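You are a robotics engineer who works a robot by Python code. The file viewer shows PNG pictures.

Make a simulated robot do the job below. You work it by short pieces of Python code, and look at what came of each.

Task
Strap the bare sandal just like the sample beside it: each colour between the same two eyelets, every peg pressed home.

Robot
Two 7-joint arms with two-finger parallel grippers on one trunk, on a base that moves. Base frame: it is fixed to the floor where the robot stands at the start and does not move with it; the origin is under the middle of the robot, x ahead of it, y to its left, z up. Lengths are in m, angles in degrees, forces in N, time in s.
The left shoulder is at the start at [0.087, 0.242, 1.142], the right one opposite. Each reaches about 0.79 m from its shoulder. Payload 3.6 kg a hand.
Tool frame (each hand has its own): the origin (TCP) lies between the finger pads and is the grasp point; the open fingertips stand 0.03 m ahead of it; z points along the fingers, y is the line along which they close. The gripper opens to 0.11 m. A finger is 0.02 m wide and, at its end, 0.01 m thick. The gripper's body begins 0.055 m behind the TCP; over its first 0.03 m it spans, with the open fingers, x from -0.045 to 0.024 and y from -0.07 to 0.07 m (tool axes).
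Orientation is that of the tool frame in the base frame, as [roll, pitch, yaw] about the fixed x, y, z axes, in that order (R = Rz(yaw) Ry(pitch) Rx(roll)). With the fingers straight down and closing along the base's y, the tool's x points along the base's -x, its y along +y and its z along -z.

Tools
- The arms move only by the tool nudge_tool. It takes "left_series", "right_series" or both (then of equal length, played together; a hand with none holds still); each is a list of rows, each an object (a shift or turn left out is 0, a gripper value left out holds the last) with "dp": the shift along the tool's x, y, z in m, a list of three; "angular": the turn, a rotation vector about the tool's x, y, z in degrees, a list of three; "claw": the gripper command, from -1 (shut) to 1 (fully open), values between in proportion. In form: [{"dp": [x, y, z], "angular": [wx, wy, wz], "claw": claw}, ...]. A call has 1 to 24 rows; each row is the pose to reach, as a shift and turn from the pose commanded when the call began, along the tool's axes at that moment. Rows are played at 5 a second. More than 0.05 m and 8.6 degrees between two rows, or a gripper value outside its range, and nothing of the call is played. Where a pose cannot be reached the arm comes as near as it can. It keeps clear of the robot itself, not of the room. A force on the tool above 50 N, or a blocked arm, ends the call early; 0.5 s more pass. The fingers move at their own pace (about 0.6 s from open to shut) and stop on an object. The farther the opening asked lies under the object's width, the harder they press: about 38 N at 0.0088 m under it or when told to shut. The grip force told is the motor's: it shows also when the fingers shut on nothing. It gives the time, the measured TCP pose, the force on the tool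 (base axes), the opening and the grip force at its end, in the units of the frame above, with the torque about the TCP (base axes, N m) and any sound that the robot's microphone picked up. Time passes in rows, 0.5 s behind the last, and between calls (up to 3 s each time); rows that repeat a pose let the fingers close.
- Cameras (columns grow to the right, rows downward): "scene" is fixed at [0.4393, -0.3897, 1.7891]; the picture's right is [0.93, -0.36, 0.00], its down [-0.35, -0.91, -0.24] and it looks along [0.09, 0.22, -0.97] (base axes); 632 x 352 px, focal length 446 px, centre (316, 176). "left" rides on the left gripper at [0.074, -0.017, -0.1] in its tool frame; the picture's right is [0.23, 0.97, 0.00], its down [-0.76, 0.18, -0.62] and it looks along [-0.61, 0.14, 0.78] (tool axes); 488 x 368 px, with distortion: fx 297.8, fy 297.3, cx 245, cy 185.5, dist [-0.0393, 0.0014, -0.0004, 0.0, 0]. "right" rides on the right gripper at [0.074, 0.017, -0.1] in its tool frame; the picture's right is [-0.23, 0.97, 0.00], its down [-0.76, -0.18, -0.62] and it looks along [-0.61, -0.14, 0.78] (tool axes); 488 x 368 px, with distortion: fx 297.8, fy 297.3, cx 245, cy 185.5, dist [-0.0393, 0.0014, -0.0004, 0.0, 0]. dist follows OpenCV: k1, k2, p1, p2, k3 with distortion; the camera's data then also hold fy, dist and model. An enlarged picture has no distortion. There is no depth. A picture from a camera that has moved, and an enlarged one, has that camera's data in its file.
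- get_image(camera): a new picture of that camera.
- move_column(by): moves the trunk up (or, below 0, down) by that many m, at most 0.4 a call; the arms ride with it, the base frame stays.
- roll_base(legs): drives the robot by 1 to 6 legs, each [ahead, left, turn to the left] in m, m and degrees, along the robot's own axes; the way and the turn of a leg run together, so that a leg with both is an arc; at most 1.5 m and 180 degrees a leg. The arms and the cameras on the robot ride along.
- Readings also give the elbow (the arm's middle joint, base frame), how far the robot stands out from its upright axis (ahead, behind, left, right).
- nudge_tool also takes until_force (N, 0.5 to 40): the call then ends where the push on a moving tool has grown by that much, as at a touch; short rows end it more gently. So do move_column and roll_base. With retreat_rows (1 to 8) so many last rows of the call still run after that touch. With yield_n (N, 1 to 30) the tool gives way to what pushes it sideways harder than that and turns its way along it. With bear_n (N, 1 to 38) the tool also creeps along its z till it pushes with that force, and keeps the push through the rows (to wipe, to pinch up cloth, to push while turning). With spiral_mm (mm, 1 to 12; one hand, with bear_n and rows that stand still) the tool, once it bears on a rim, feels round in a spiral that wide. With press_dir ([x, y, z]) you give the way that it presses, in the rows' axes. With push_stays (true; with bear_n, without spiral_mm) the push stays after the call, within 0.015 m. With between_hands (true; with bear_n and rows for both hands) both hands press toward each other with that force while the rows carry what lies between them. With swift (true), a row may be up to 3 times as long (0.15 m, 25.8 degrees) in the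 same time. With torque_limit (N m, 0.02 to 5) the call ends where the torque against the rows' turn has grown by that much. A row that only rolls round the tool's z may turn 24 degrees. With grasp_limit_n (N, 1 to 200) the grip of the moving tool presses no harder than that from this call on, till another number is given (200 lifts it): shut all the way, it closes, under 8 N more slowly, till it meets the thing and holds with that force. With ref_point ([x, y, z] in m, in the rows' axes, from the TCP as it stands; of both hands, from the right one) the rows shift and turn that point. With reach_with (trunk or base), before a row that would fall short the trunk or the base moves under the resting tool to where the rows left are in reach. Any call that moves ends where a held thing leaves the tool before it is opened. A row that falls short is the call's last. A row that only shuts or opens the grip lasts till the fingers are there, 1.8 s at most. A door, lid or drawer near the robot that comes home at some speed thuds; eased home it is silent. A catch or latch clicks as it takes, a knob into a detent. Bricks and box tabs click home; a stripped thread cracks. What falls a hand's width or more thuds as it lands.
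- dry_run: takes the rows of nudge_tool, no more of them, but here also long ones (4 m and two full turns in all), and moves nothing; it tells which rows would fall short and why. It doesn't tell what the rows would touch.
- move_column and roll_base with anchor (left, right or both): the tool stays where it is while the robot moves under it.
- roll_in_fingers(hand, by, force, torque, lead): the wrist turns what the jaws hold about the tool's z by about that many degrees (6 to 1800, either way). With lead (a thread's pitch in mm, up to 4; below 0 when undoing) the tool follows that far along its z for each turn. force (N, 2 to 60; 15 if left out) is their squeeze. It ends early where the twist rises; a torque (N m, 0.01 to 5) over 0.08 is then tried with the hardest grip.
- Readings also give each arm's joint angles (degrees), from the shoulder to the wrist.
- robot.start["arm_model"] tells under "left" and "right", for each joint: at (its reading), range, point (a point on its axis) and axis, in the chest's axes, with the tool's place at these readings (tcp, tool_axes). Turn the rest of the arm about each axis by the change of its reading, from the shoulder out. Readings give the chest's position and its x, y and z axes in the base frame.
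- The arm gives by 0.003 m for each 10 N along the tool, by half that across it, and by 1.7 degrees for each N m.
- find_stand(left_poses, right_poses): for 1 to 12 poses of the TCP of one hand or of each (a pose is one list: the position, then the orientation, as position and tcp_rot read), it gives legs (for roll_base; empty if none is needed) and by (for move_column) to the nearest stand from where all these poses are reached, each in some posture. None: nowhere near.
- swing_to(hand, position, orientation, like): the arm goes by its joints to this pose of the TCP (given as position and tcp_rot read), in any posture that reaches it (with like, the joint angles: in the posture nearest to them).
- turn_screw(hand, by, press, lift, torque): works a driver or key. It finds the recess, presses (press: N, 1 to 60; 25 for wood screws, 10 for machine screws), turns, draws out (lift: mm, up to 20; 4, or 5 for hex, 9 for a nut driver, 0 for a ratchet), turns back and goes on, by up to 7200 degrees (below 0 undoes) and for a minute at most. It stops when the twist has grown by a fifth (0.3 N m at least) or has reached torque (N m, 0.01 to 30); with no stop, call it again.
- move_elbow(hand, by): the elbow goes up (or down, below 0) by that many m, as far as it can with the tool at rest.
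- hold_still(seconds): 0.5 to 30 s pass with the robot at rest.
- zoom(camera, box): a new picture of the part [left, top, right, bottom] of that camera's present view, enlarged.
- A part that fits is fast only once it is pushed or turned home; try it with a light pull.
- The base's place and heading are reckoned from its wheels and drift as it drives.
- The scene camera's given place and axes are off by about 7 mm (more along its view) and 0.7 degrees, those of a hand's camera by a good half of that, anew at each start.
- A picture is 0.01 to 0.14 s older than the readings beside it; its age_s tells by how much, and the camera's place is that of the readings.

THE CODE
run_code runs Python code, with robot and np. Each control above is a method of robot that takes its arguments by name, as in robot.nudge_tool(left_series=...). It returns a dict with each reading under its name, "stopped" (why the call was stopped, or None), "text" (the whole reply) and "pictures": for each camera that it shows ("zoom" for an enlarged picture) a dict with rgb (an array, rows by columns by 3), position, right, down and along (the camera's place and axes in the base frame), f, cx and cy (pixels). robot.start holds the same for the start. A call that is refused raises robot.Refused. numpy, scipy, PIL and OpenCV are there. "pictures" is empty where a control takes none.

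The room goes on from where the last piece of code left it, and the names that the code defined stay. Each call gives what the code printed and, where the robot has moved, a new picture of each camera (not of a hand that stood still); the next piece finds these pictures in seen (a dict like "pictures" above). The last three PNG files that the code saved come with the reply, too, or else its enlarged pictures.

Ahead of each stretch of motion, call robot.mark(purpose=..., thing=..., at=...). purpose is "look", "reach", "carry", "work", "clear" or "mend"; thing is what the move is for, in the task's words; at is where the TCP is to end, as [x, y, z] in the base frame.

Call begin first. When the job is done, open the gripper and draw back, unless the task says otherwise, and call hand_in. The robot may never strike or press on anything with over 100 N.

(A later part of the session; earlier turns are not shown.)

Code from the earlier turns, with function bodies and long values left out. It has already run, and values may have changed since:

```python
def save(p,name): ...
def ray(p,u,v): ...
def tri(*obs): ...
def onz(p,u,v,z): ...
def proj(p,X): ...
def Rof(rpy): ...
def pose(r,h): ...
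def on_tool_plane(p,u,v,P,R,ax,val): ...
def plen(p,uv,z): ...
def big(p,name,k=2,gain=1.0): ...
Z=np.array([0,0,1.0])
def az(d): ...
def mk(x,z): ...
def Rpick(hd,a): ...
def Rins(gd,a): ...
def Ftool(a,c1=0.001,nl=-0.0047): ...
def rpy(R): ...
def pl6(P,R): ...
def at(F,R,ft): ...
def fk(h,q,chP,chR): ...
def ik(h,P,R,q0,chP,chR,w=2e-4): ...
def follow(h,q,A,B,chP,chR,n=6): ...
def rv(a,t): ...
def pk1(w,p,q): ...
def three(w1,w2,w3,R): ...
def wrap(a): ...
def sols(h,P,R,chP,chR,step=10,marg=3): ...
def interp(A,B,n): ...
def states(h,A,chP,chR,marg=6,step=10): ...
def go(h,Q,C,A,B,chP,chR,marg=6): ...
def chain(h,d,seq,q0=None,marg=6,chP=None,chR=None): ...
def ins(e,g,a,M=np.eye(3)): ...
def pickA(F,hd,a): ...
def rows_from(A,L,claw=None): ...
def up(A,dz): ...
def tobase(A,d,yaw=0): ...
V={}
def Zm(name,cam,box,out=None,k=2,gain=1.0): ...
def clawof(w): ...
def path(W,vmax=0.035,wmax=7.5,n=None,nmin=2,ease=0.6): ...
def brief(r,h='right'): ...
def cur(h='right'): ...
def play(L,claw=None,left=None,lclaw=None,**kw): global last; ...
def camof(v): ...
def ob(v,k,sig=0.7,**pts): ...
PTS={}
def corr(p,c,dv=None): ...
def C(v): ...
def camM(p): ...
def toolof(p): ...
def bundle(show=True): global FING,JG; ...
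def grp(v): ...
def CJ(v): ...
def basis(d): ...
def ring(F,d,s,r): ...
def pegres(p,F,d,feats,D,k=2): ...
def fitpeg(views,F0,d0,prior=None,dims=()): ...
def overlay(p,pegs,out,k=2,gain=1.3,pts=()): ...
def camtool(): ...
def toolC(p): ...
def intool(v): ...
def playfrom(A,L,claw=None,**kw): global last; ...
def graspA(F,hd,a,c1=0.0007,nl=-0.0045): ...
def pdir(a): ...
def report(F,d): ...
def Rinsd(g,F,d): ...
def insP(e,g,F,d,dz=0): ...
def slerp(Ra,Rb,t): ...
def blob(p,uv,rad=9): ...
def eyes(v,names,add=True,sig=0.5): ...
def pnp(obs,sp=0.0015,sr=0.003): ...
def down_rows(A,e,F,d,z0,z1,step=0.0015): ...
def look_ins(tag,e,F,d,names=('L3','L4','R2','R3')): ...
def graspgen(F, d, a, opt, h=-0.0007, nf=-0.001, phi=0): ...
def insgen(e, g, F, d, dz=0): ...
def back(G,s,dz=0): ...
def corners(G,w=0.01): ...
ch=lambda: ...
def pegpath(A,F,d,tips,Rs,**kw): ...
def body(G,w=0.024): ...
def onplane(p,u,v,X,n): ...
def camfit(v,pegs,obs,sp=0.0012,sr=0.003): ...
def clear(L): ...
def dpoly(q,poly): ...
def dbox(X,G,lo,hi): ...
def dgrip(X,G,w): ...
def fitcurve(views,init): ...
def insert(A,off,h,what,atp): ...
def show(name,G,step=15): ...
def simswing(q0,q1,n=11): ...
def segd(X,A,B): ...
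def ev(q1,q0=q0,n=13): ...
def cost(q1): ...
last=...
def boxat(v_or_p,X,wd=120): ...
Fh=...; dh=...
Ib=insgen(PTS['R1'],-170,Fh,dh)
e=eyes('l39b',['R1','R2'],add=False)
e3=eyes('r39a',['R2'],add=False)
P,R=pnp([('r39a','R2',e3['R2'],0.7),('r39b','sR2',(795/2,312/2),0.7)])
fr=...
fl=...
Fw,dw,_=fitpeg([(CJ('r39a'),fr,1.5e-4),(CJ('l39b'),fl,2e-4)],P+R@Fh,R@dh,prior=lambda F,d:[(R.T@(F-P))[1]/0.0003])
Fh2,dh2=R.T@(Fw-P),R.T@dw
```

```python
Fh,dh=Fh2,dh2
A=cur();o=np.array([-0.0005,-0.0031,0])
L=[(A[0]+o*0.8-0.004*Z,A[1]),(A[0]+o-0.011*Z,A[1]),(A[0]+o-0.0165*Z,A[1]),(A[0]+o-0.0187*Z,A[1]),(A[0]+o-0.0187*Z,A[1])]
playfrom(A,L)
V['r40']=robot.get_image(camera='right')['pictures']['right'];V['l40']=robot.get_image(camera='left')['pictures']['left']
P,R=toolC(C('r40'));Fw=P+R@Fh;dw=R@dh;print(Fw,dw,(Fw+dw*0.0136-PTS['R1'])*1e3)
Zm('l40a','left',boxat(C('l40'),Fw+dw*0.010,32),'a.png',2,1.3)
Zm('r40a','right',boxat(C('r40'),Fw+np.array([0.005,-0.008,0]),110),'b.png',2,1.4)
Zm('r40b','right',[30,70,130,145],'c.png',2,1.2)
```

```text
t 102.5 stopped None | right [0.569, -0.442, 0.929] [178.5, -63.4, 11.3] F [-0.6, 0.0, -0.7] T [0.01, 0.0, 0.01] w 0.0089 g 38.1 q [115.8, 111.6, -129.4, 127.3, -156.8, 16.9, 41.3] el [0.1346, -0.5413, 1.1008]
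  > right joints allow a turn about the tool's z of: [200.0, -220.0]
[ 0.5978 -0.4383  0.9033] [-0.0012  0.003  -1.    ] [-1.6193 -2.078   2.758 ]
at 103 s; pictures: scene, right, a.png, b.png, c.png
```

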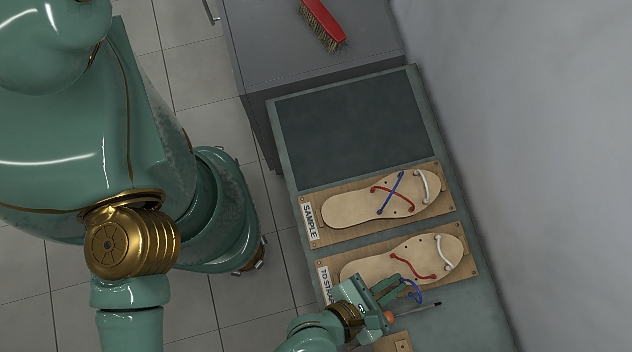

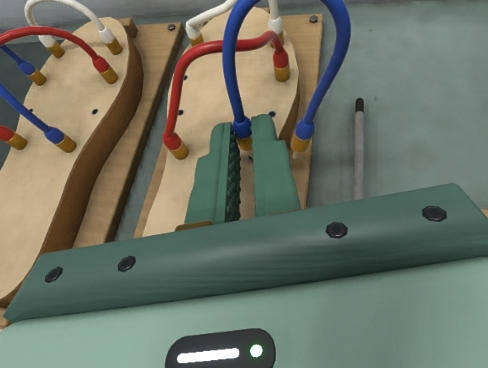

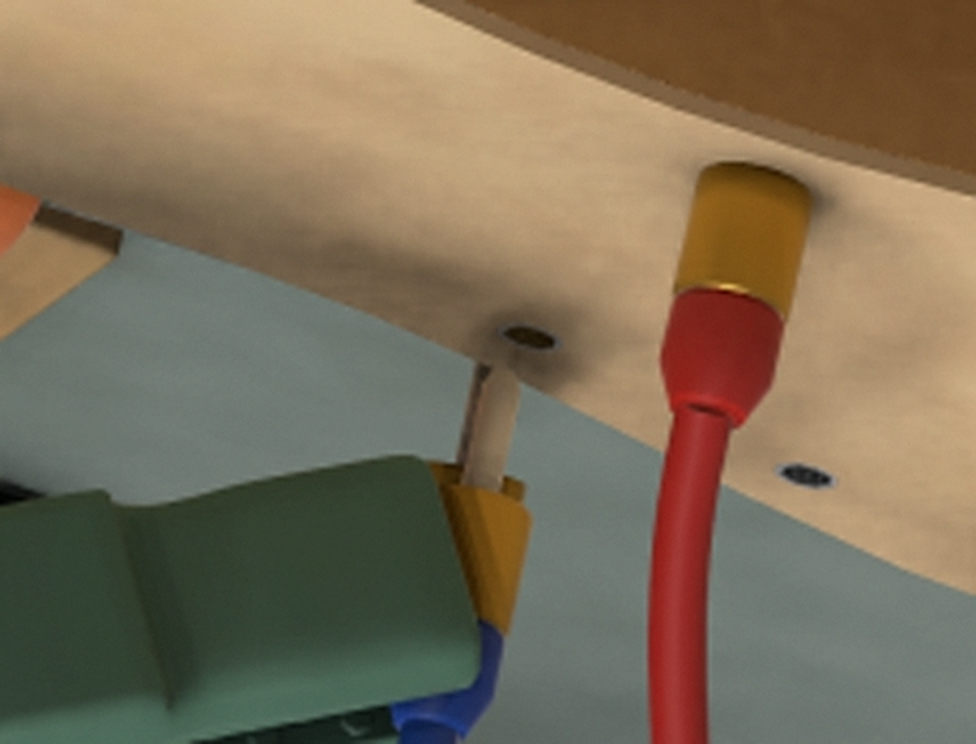

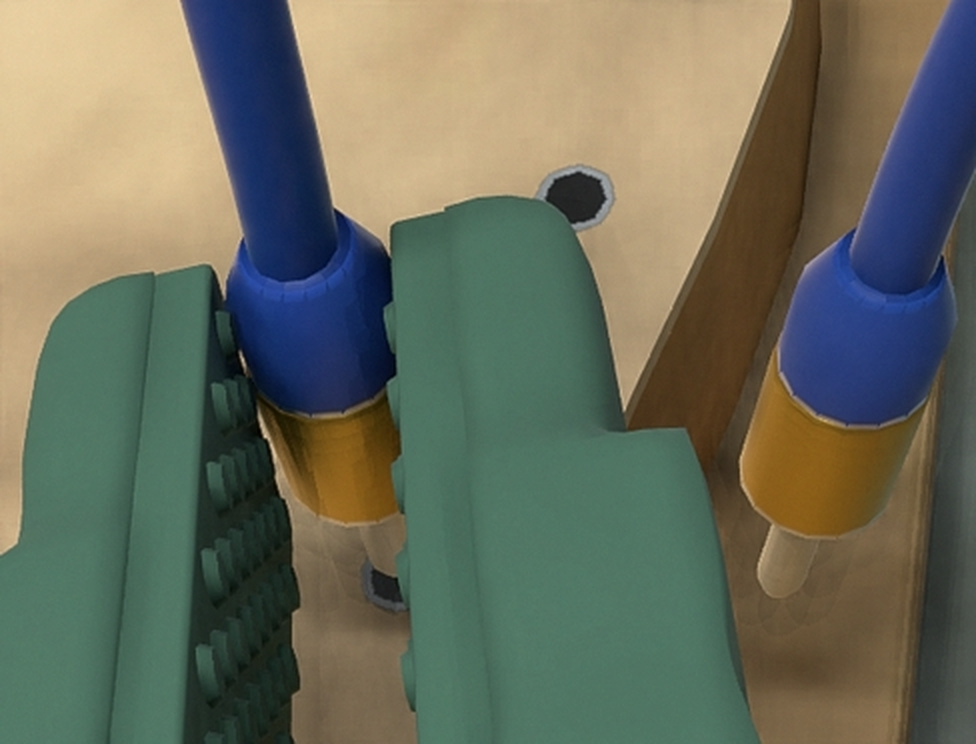

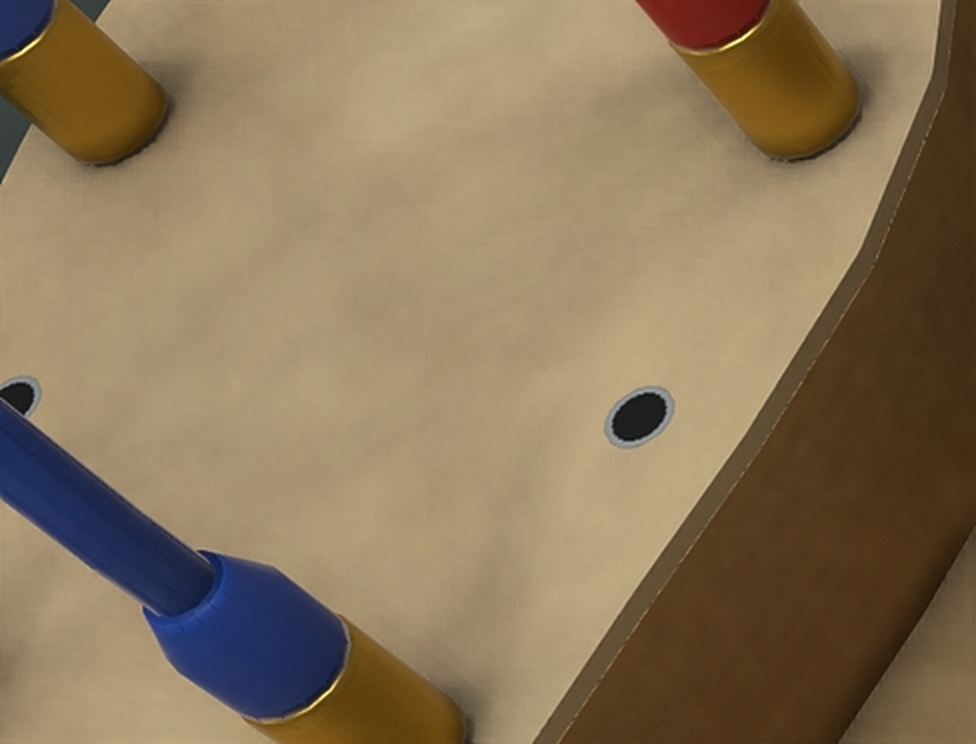

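```python
pnp([('l40a','R1',(529/2,338/2),1.0),('l40a','R2',(806/2,476/2),1.0)])
fl={'ps':[(484,378),(464,480),(520,390),(502,486)],'cs':[(531,515),(507,630)],'r0':[(458,484),(492,489),(524,503)]}
obs=[('r40a','R2',(576/2,199/2),0.7),('r40a','R1',(397/2,582/2),1.2),('r40b','sR2',(639/2,417/2),0.7),('r40b','sL2',(14/2,400/2),2)]
P,R=pnp(obs);Fw=P+R@Fh;dw=R@dh;print('by hand camera',(Fw+dw*0.0136-PTS['R1'])*1e3)
P,R=toolC(CJ('r40a'))
fr={'cs':[(257,405),(293,495)],'r0':[(298,500),(320,519),(352,526),(385,521)],'r1':[(256,390),(280,410),(312,418),(346,414),(380,398)],'r3':[(250,284),(285,299),(326,290),(351,258)],'ps':[(360,530),(374,562)]}
Fw,dw,_=fitpeg([(CJ('r40a'),fr,1.5e-4),(CJ('l40a'),fl,2e-4)],Fw,dw,prior=lambda F,d:np.r_[(R.T@(F-P)-Fh)/0.0005,(R.T@d-dh)/0.01])
tipoff=Fw+dw*0.0136-PTS['R1'];print('both',tipoff*1e3)
overlay(CJ('r40a'),[(Fw,dw)],'a.png',pts=[PTS['R1']]);overlay(CJ('l40a'),[(Fw,dw)],'b.png',pts=[PTS['R1']])
```

```text
jit [ 0.  -0.3  0. ] [ 0.04 -0.01  0.04] res [ 0.3 -0.3 -0.3  0.3]
jit [-0.6 -0.9  0.2] [-0.02 -0.29 -0.11] res [-0.5  0.8  1.2 -1.5  0.1 -0.3 -0.8  0.8]
by hand camera [-0.8253 -0.6073  3.1935]
F [ 0.5983 -0.437   0.9039] d [-0.0103  0.0051 -0.9999] az 153.7 el -89.3 sd mm [0.08 0.07 0.15] deg [0.3 0.3] rms [0.13, 0.21] {}
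both [-1.2654 -0.7633  3.3376]
at 103 s; pictures: a.png, b.png
```

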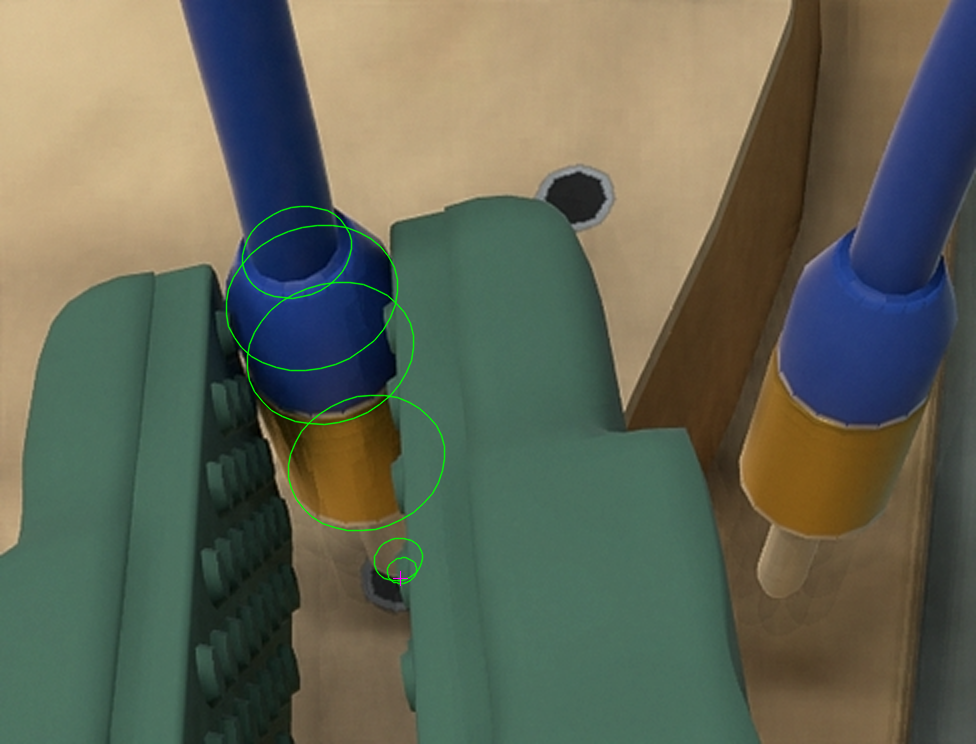

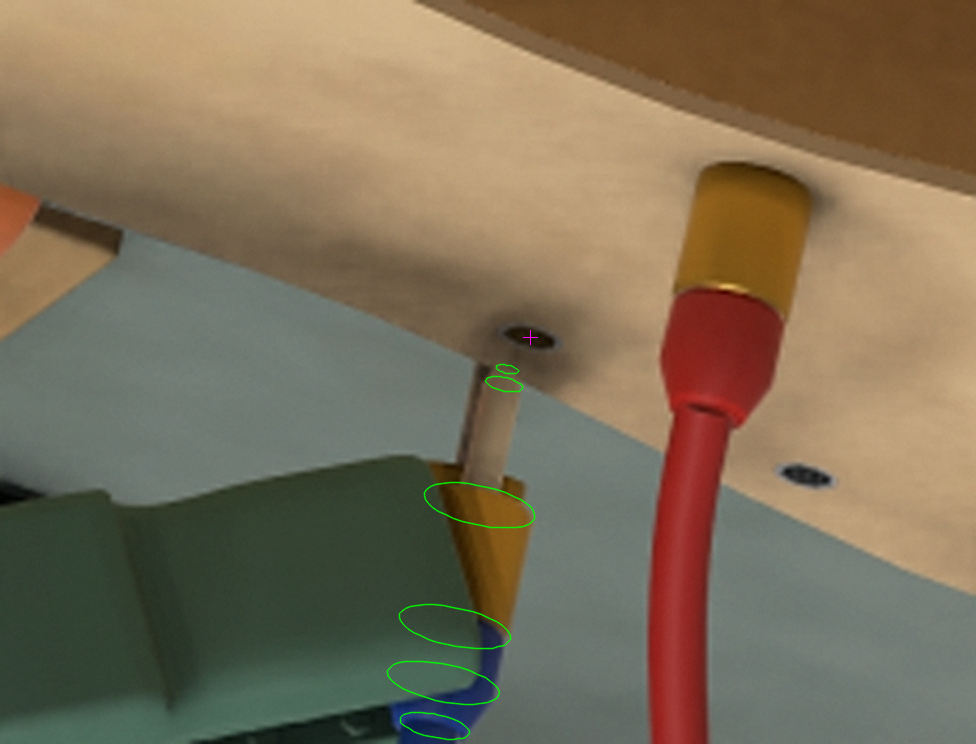

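```python
A=cur()
ok=insert(A,[0.0012,0.0006,0],0.0033,'blue strap, first peg into the right heel eyelet',Ib[0])
V['r41']=robot.get_image(camera='right')['pictures']['right'];V['l41']=robot.get_image(camera='left')['pictures']['left']
Zm('l41a','left',boxat(C('l41'),PTS['R1']+0.006*Z,32),'a.png',2,1.4)
Zm('r41a','right',boxat(C('r41'),PTS['R1']+np.array([0.005,-0.008,0.005]),130),'b.png',2,1.4)
```

```text
t 104.6 stopped stopped in row 8 (right hand): the force on the tool changed by as much as was asked; the commanded pose now lies on the row's line, as far along as the tool got | right [0.5724, -0.4447, 0.9249] [178.5, -63.5, 11.4] F [-0.8, 0.2, 1.3] T [0.0, 0.01, 0.0] w 0.0089 g 37.7 q [118.8, 111.8, -131.9, 126.5, -154.7, 16.8, 38.5] el [0.1338, -0.5395, 1.0962]
  > right joints allow a turn about the tool's z of: [200.0, -220.0]
  > stopped in row 8 (right hand): the force on the tool changed by as much as was asked; the commanded pose now lies on the row's line, as far along as the tool got
sank 0.0040999999999999925
not in
at 105 s; pictures: scene, right, a.png, b.png
```

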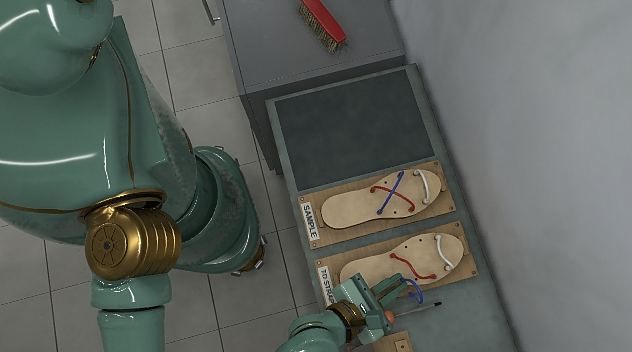

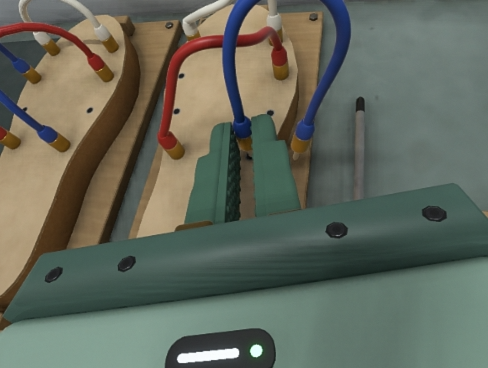

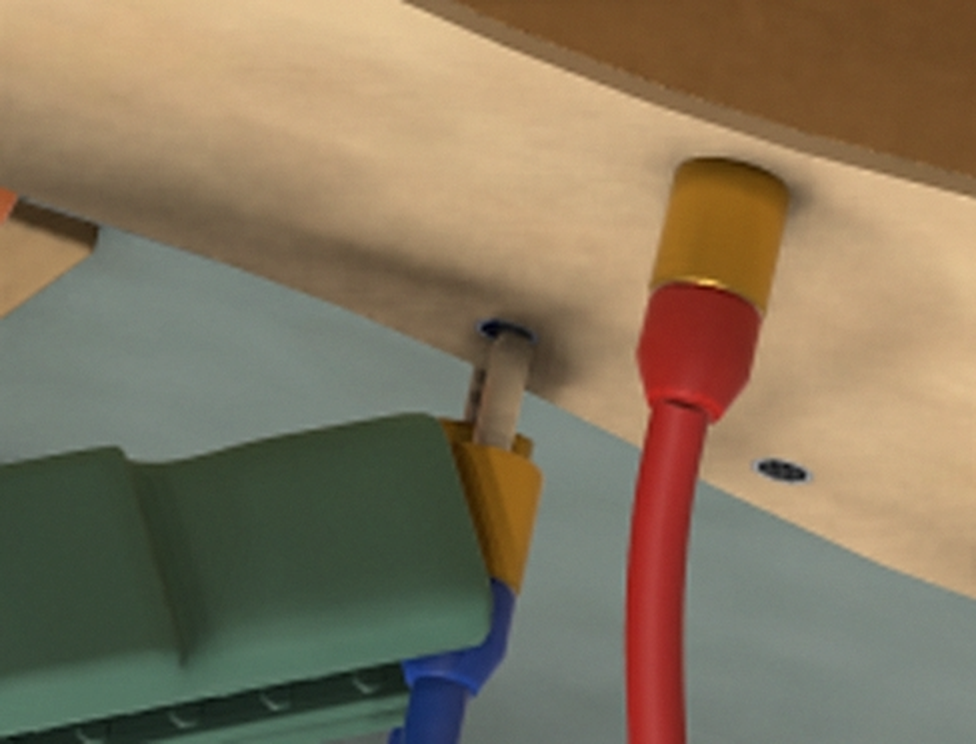

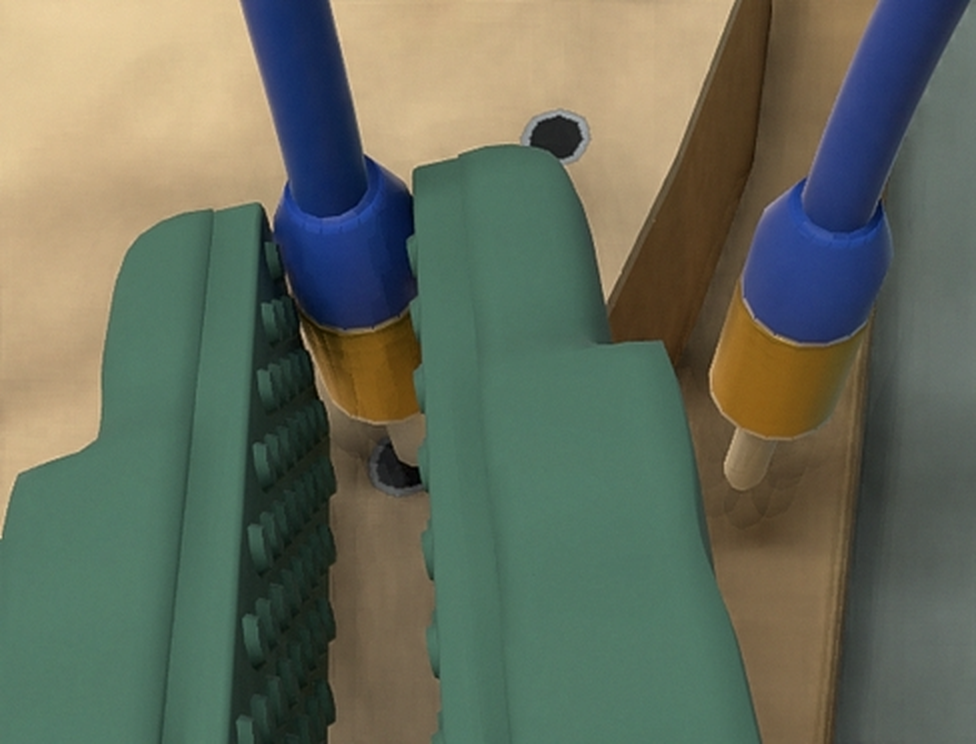

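```python
pnp([('l41a','R1',(506/2,329/2),1.2),('l41a','R2',(783/2,470/2),1.0)])
fl={'ps':[(494,350),(475,438),(532,355),(514,445)],'cs':[(541,475),(517,590)],'r0':[(470,442),(503,448),(534,463)]}
Zm('r41b','right',[30,70,130,145],None);e=eyes('r41b',['sR2'],add=False)
obs=[('r41a','R2',(556/2,138/2),0.7),('r41a','R1',(401/2,467/2),0.8),('r41b','sR2',e['sR2'],0.7)]
P,R=pnp(obs);Fw=P+R@Fh;dw=R@dh;print('by hand camera',(Fw+dw*0.0136-PTS['R1'])*1e3)
fr={'cs':[(301,322),(331,397)],'r0':[(334,401),(354,418),(381,424),(410,418)],'r1':[(300,306),(321,324),(348,331),(376,328),(403,316)],'r3':[(293,218),(324,232),(358,224),(380,197)],'ps':[(386,427),(398,456)]}
Fw,dw,_=fitpeg([(CJ('r41a'),fr,1.5e-4),(CJ('l41a'),fl,2e-4)],Fw,dw,prior=lambda F,d:np.r_[(R.T@(F-P)-Fh)/0.0005,(R.T@d-dh)/0.01])
tipoff=Fw+dw*0.0136-PTS['R1'];print('both',tipoff*1e3,R.T@(Fw-P),R.T@dw)
```

```text
jit [ 0.  -0.2  0.2] [ 0.05 -0.01 -0.  ] res [ 0.4  0.4 -0.4 -0.4]
sR2 [294.9 202.3] off mm [ 0.5 -0.8] size mm [5.2 4.6]
jit [-0.   0.3  0.5] [-0.05 -0.12 -0.04] res [-0.4  0.7  0.6 -0.7 -0.2 -0. ]
by hand camera [ 1.4404 -1.2192 -1.2687]
F [ 0.6007 -0.4375  0.8994] d [ 0.0011  0.0109 -0.9999] az 84.0 el -89.4 sd mm [0.07 0.07 0.12] deg [0.3 0.3] rms [0.14, 0.14] {}
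both [ 1.302  -1.1997 -1.131 ] [-0.0082 -0.0002  0.0355] [-0.8936 -0.0205  0.4484]
at 105 s; pictures: 290_zoom.png
```

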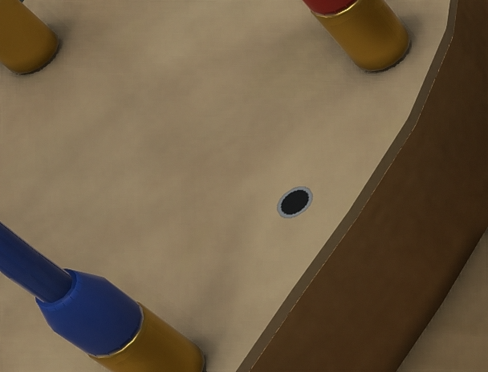

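```python
A=cur();o=np.array([-0.0013,0.0012,0]);z0=A[0][2]
L=[(A[0]+o*0.6+0.0005*Z,A[1]),(A[0]+o+0.0004*Z,A[1]),(A[0]+o,A[1])]+[(A[0]+o-z*Z,A[1]) for z in np.arange(0.001,0.0085,0.0012)]
playfrom(A,L,until_force=6);s=z0-last['right_position'][2];print('sank',s)
if s>0.0035:
    B=cur();F=np.array(last['right_ft_force']);o=np.r_[np.clip(F[:2],-2.5,2.5)*0.0002,0];rest=0.0125-s
    L=[(B[0]+o-z*Z,B[1]) for z in np.linspace(0.0013,rest+0.005,9)]
    playfrom(B,L,until_force=18);print('sank',z0-last['right_position'][2])
V['r42']=robot.get_image(camera='right')['pictures']['right'];V['l42']=robot.get_image(camera='left')['pictures']['left']
Zm('l42a','left',boxat(C('l42'),PTS['R1']+0.006*Z,32),'a.png',2,1.4)
Zm('r42a','right',boxat(C('r42'),PTS['R1']+np.array([0.005,-0.008,0.005]),130),'b.png',2,1.4)
```

```text
t 107.5 stopped stopped in row 10 (right hand): the force on the tool changed by as much as was asked; the commanded pose now lies on the row's line, as far along as the tool got | right [0.57, -0.4421, 0.9176] [177.7, -64.1, 11.9] F [1.9, -0.1, 1.6] T [-0.01, -0.09, -0.03] w 0.0089 g 38.1 q [124.7, 113.7, -138.1, 125.9, -155.2, 17.0, 35.7] el [0.1323, -0.5361, 1.0821]
  > right joints allow a turn about the tool's z of: [200.0, -220.0]
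  > stopped in row 10 (right hand): the force on the tool changed by as much as was asked; the commanded pose now lies on the row's line, as far along as the tool got
sank 0.007300000000000084
t 109.6 stopped None | right [0.5693, -0.442, 0.9125] [177.8, -64.3, 11.9] F [-0.6, -2.0, 10.2] T [-0.01, -0.23, -0.08] w 0.0089 g 37.7 q [127.9, 114.4, -141.5, 125.1, -154.9, 16.8, 34.0] el [0.1322, -0.5345, 1.0747]
  > right joints allow a turn about the tool's z of: [170.0, -220.0]
  > heard: snap
sank 0.012400000000000078
at 110 s; pictures: scene, right, a.png, b.png
```

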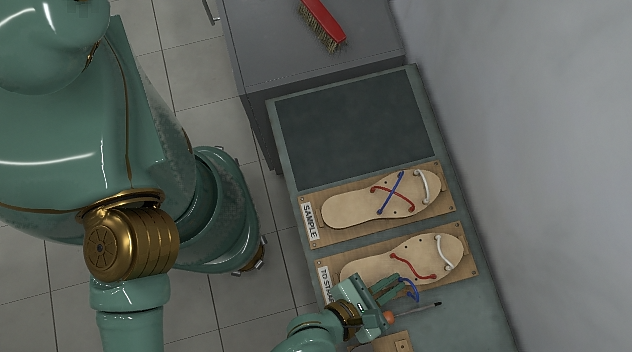

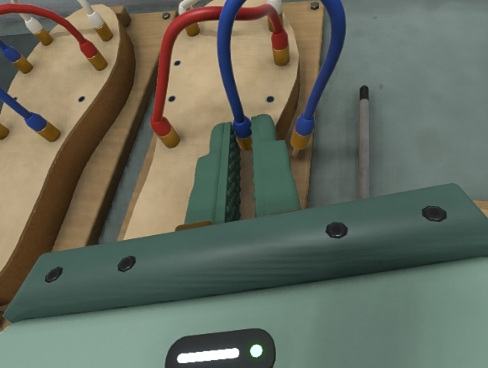

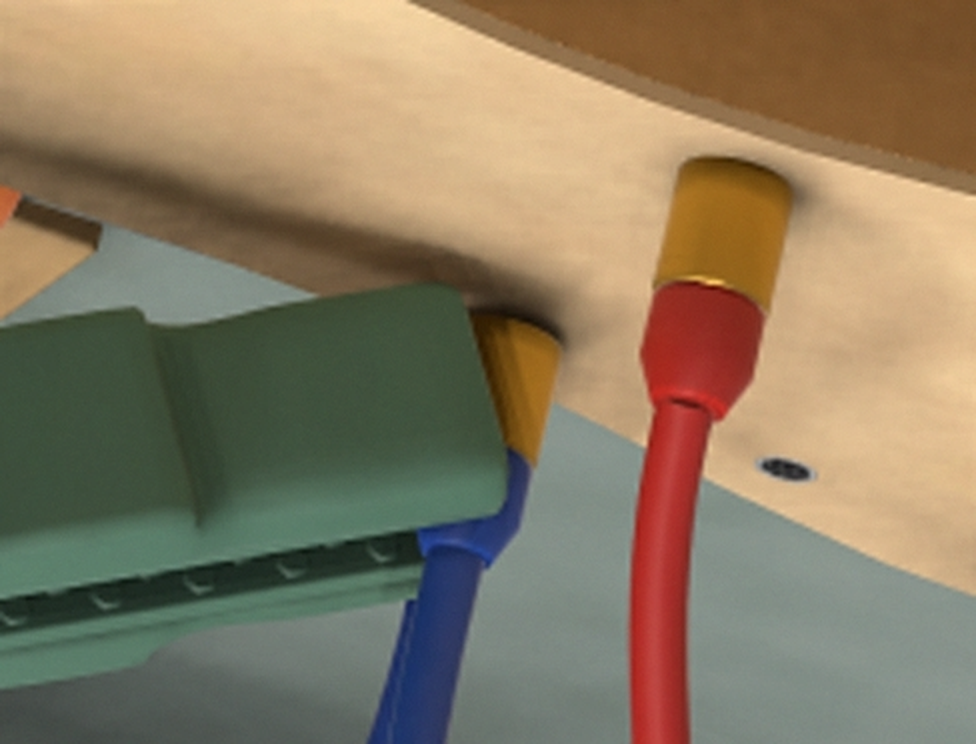

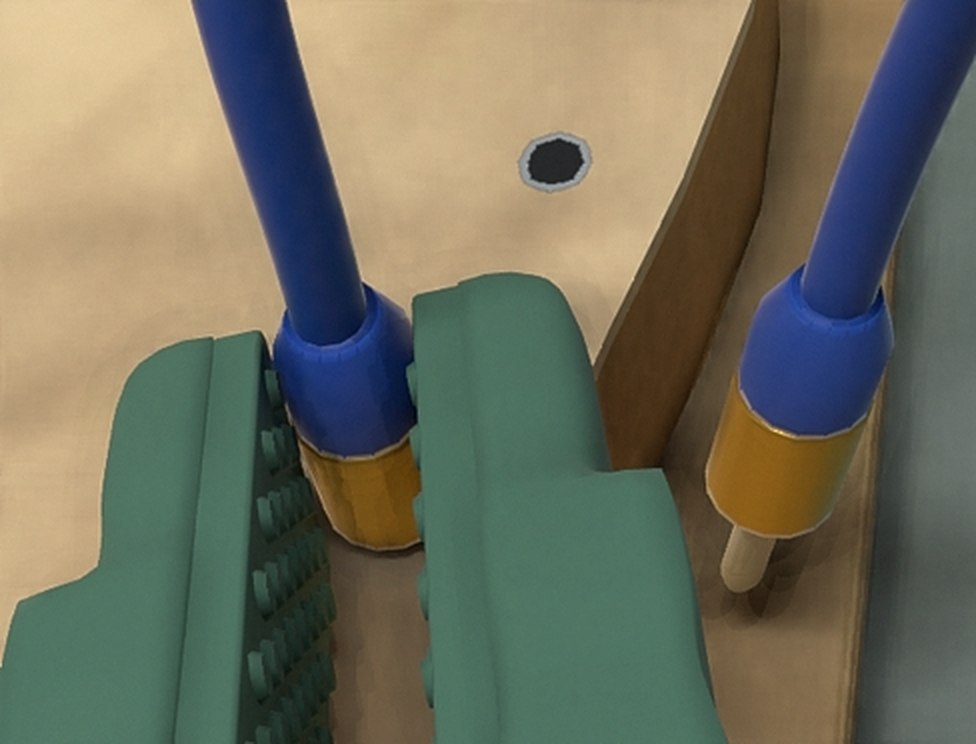

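```python
A=cur();L=[(A[0]+np.array([0,-0.0003,-z]),A[1]) for z in (0.001,0.002,0.0027,0.0027)]
playfrom(A,L,until_force=10)
V['r43']=robot.get_image(camera='right')['pictures']['right'];V['l43']=robot.get_image(camera='left')['pictures']['left']
Zm('l43a','left',boxat(C('l43'),PTS['R1']+0.006*Z,32),'a.png',2,1.6)
e=eyes('l43a',['R2'],add=False);pnp([('l43a','R2',e['R2'],1.0)])
overlay(CJ('l43a'),[(PTS['R1'],-Z),(PTS['L1'],-Z)],'b.png',gain=1.6)
Zm('r43a','right',boxat(C('r43'),PTS['R1']+np.array([0.005,-0.008,0.005]),130),'c.png',2,1.4)
```

```text
t 110.6 stopped None | right [0.5703, -0.4413, 0.9095] [177.9, -64.6, 12.0] F [-3.9, -1.2, 15.6] T [0.01, -0.29, -0.05] w 0.0089 g 37.2 q [128.5, 114.5, -142.2, 124.7, -155.1, 16.3, 34.1] el [0.135, -0.5341, 1.0737]
  > right joints allow a turn about the tool's z of: [160.0, -210.0]
R2 [394.  235.5] off mm [ 0.5 -0.7] size mm [4.6 2.1]
jit [-0.1  0.2 -0. ] [-0.03 -0.02 -0.01] res [-0.  0.]
at 111 s; pictures: scene, a.png, b.png, c.png
```

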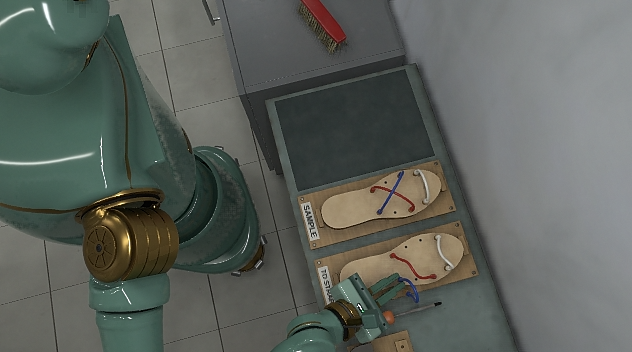

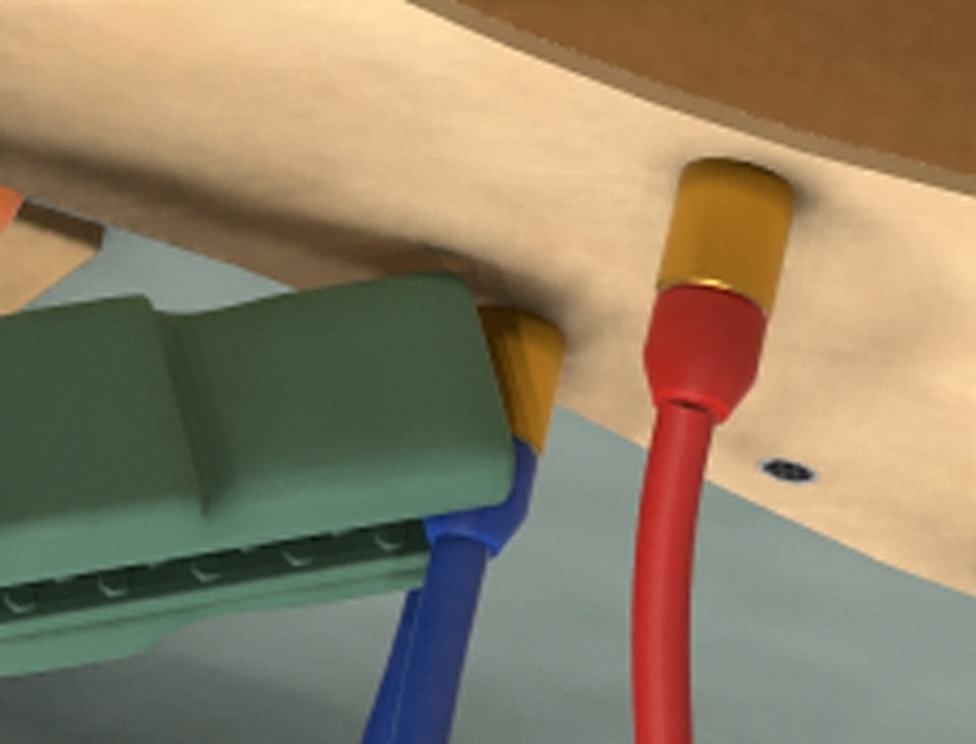

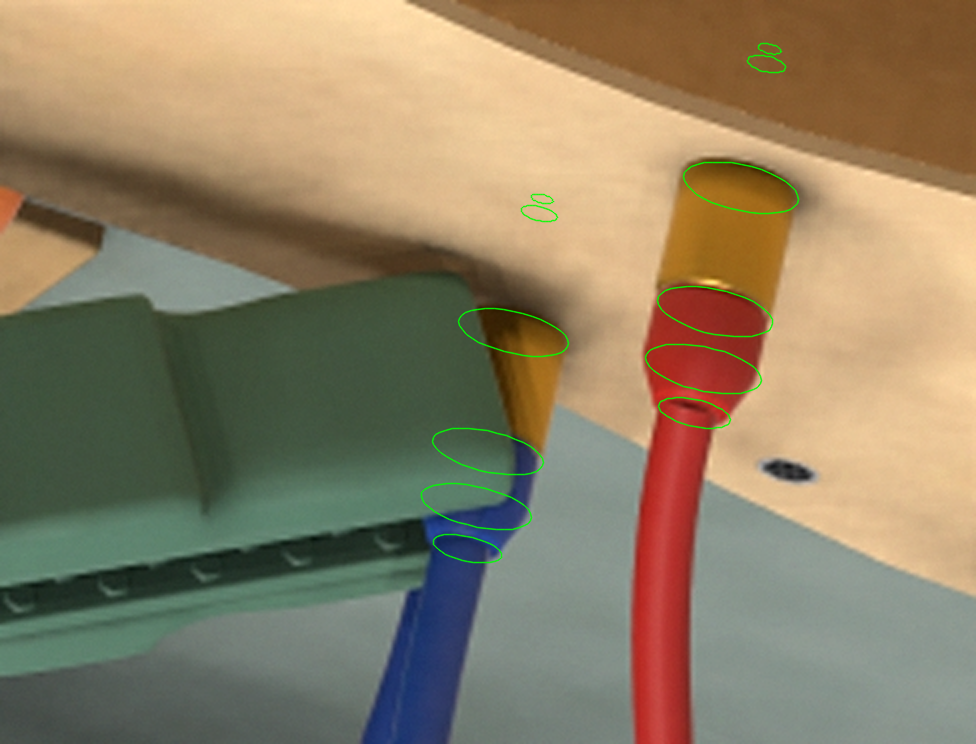

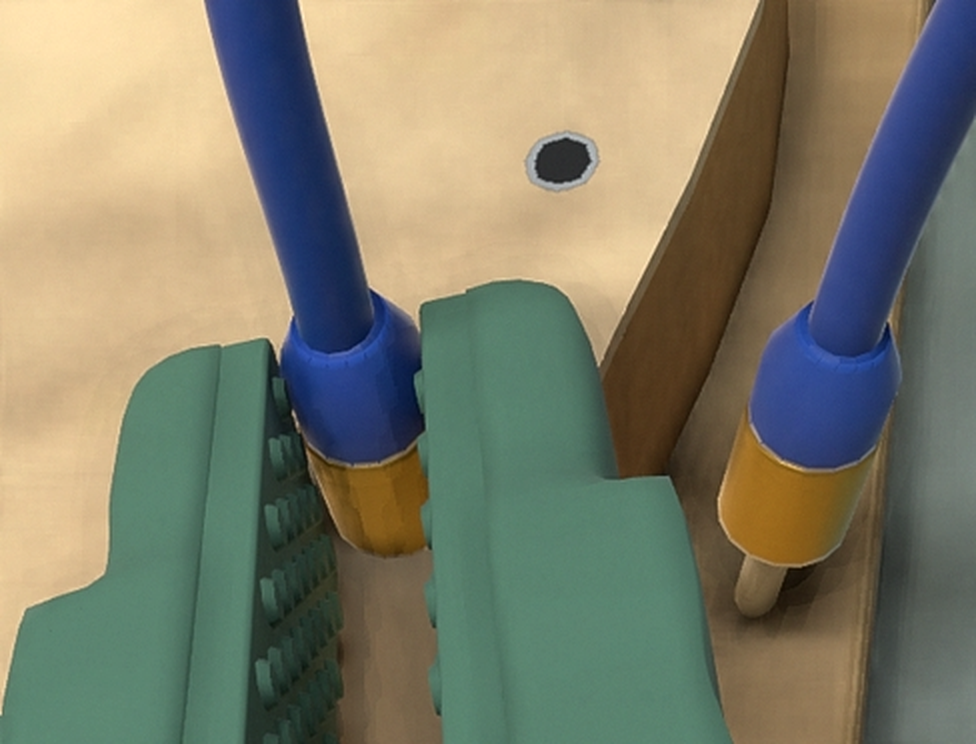

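```python
V['s43']=robot.get_image(camera='scene')['pictures']['scene']
Zm('s43a','scene',[375,245,455,315],'a.png',2,1.3)
Zm('l43b','left',[155,145,205,200],'b.png',2,1.3)
big(V['r43'],'c.png',2,1.1)
```

```text
at 111 s; pictures: a.png, b.png, c.png
```

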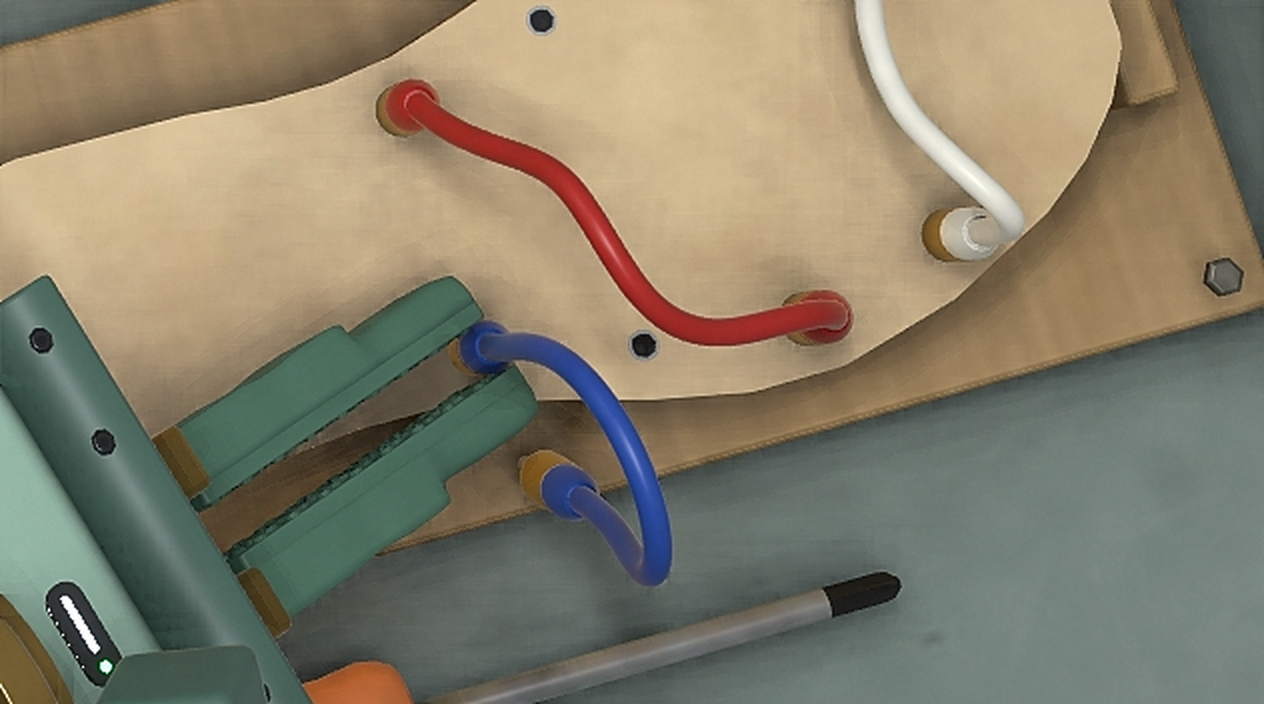

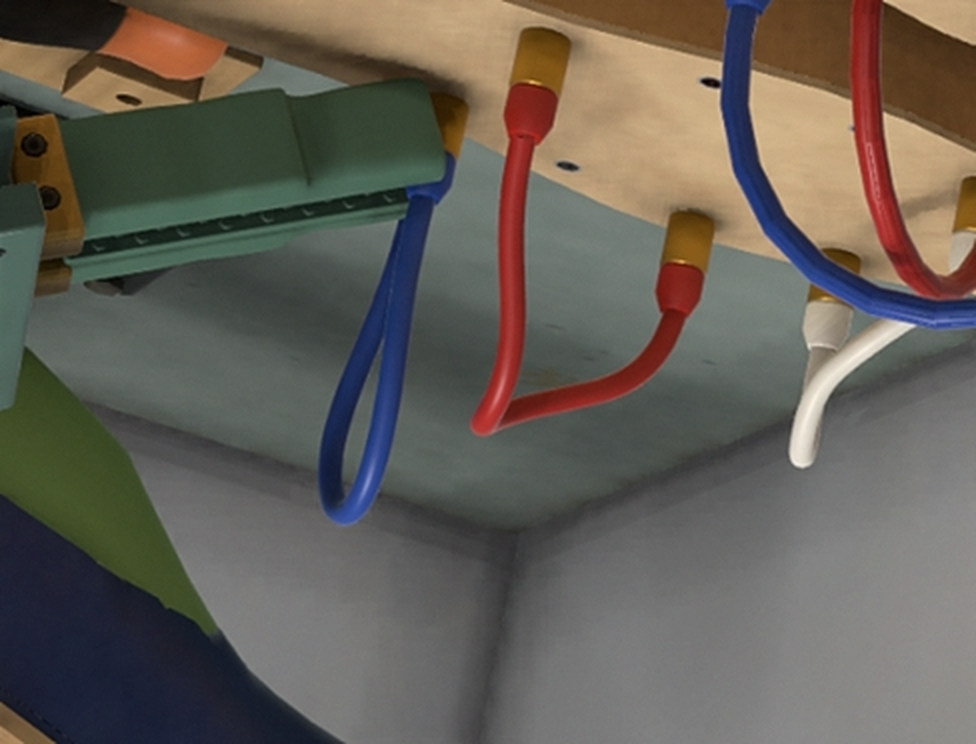

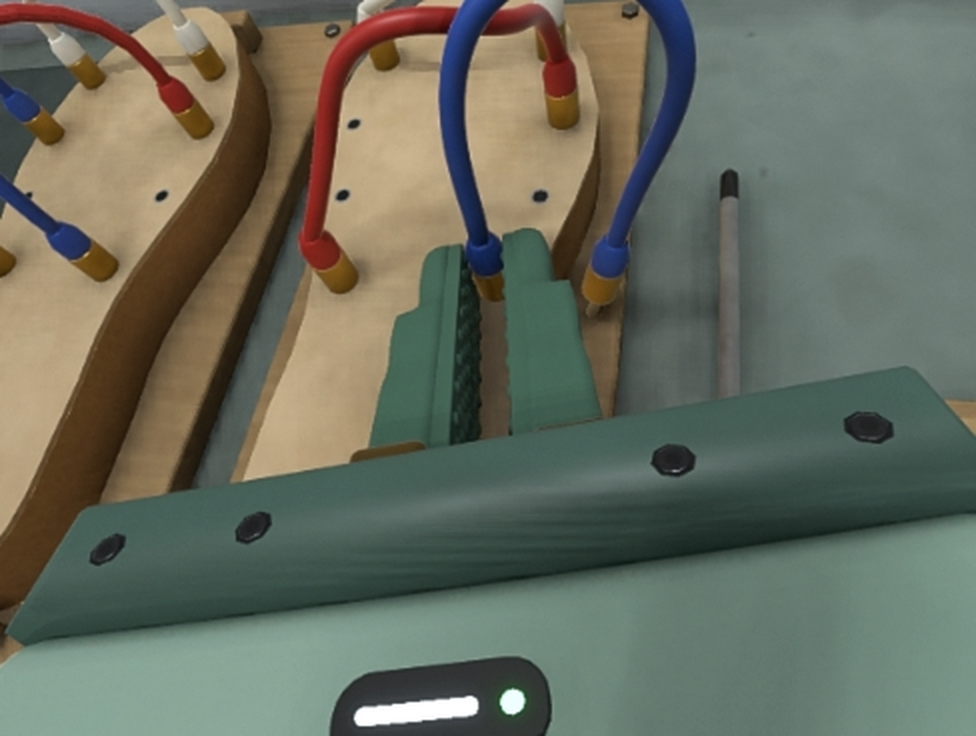

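```python
e=eyes('r43a',['R2'],add=False)
obs=[('r43a','R2',e['R2'],0.7),('r43','L2',(342/2,195/2),0.5),('r43','L3',(353/2,124/2),0.5),('r43','sR2',(161/2,196/2),0.5)]
P,R=camfit('r43a',[('r43a',PTS['R1'],-Z,{'cs':[(309,456),(338,530)],'r1':[(308,440),(329,458),(356,465),(384,461),(410,449)],'r3':[(300,352),(331,366),(365,358),(387,331)]})],obs)
es=eyes('s43a',['R2','L2'],add=False)
ps=C('s43a');dd=np.mean([np.array(es[n])-proj(ps,PTS[n]) for n in es],axis=0);ps=dict(ps);ps['cx']+=dd[0];ps['cy']+=dd[1]
ff={'cs':[(749,412),(720,498),(876,448),(843,545)],'r0':[(721,525),(736,550),(762,563),(790,567),(820,562),(842,546)],'r1':[(750,415),(757,443),(779,463),(807,470),(840,468),(865,456)],'r3':[(808,325),(816,352),(845,363),(878,355),(894,335)],'ps':[(744,558),(735,597),(785,568),(773,606)],'tip':[(752,617)]}
fs={'cs':[(527,492),(562,456)],'r0':[(520,472),(527,456),(544,450)],'r1':[(541,485),(548,470),(564,463)]}
Ff,df,_=fitpeg([(CJ('r43a'),ff,1.5e-4),(ps,fs,4e-4)],np.array([0.604,-0.464,0.876]),[0,0.25,-1]);print('tip',Ff+df*0.0136)
edge=np.array([onz(ps,u/2,v/2,0.887) for u,v in[(290,450),(350,428),(420,412),(560,399),(650,400),(750,392),(840,368)]]);print(edge)
edge2=np.array([onz(CJ('r43a'),u/2,v/2,0.887) for u,v in[(606,372),(640,295),(700,185),(765,5)]]);print(edge2)
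s0=PTS['R1']+0.0217*Z;s1=Ff-df*0.0217
init=[s0,s0+[0,0,0.03],s0+[0,-0.01,0.058],s0+[0.003,-0.035,0.062],s1+[0.003,-0.02,0.05],s1+[0,-0.01,0.025],s1]
SB=fitcurve([(ps,[(520,345),(560,357),(600,400),(635,455),(657,520),(655,570),(625,555),(600,518)]),(CJ('r43'),[(462,170),(453,110),(458,50),(485,0),(570,-35),(650,0),(682,50),(672,115),(640,180)]),(CJ('l43b'),[(410,260),(395,360),(378,460),(345,512),(330,470),(350,380),(385,295)])],init)
print(SB[::3].round(3))
s0=PTS['L1']+0.0217*Z;s1=PTS['R3']+0.0217*Z
init=[s0,s0+[0.001,-0.003,0.025],s0+[0.008,-0.02,0.048],[0.615,-0.435,0.955],[0.635,-0.452,0.945],s1+[-0.008,0,0.018],s1]
SR=fitcurve([(ps,[(460,135),(530,160),(580,200),(615,260),(660,315),(720,333),(790,320)]),(CJ('r43'),[(318,190),(328,110),(350,50),(400,22),(470,18),(535,18),(555,45)]),(CJ('l43b'),[(515,200),(512,290),(505,380),(487,425),(540,405),(610,388),(660,350)])],init)
print(SR[::3].round(3))
```

```text
R2 [281.2  80.6] off mm [0.7 1.3] size mm [4.8 3.8]
jit [-0.8 -2.5  0. ] [-0.3  -0.    0.09] res [ 0.6  0.1  0.6  0.8  0.7  0.8  0.4 -2.1 -2.6 -2.7 -1.5  0.3  1.6  0.1  0.7  0.4 -0.  -0.3  0. ]
R2 [322.  172.8] off mm [-0.  0.] size mm [4.9 4.9]
F [ 0.6044 -0.4639  0.8745] d [-0.0753  0.2274 -0.9709] az 108.3 el -76.1 sd mm [0.36 0.07 0.64] deg [0.6 0.3] rms [0.19, 0.31] {}
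tip [ 0.6034 -0.4608  0.8613]
[[ 0.5584 -0.4406  0.887 ]
 [ 0.5708 -0.441   0.887 ]
 [ 0.5847 -0.4432  0.887 ]
 [ 0.6109 -0.4508  0.887 ]
 [ 0.6271 -0.4573  0.887 ]
 [ 0.6458 -0.4629  0.887 ]
 [ 0.664  -0.4652  0.887 ]]
[[ 0.6099 -0.4513  0.887 ]
 [ 0.6169 -0.4538  0.887 ]
 [ 0.627  -0.4583  0.887 ]
 [ 0.6449 -0.4634  0.887 ]]
len 0.155 cost 21.9
[[ 0.599 -0.436  0.909]
 [ 0.599 -0.437  0.923]
 [ 0.6   -0.437  0.938]
 [ 0.602 -0.441  0.952]
 [ 0.603 -0.447  0.962]
 [ 0.604 -0.457  0.967]
 [ 0.603 -0.469  0.965]
 [ 0.603 -0.477  0.958]
 [ 0.603 -0.481  0.946]
 [ 0.603 -0.48   0.933]
 [ 0.604 -0.475  0.918]
 [ 0.605 -0.471  0.904]]
len 0.136 cost 14.6
[[ 0.605 -0.389  0.909]
 [ 0.607 -0.396  0.919]
 [ 0.611 -0.402  0.93 ]
 [ 0.615 -0.408  0.94 ]
 [ 0.617 -0.416  0.948]
 [ 0.618 -0.426  0.952]
 [ 0.62  -0.435  0.951]
 [ 0.625 -0.442  0.947]
 [ 0.633 -0.447  0.94 ]
 [ 0.643 -0.45   0.934]
 [ 0.653 -0.451  0.926]
 [ 0.66  -0.453  0.917]]
at 111 s; pictures: none, as the robot has not moved
```

```python
Zm('s43b','scene',[345,160,475,300],'a.png',2,1.3)
Zm('l43c','left',[175,125,255,190],'b.png',2,1.3)
Zm('l43d','left',[90,130,230,235],'c.png',2,1.3)
```

```text
at 111 s; pictures: a.png, b.png, c.png
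```

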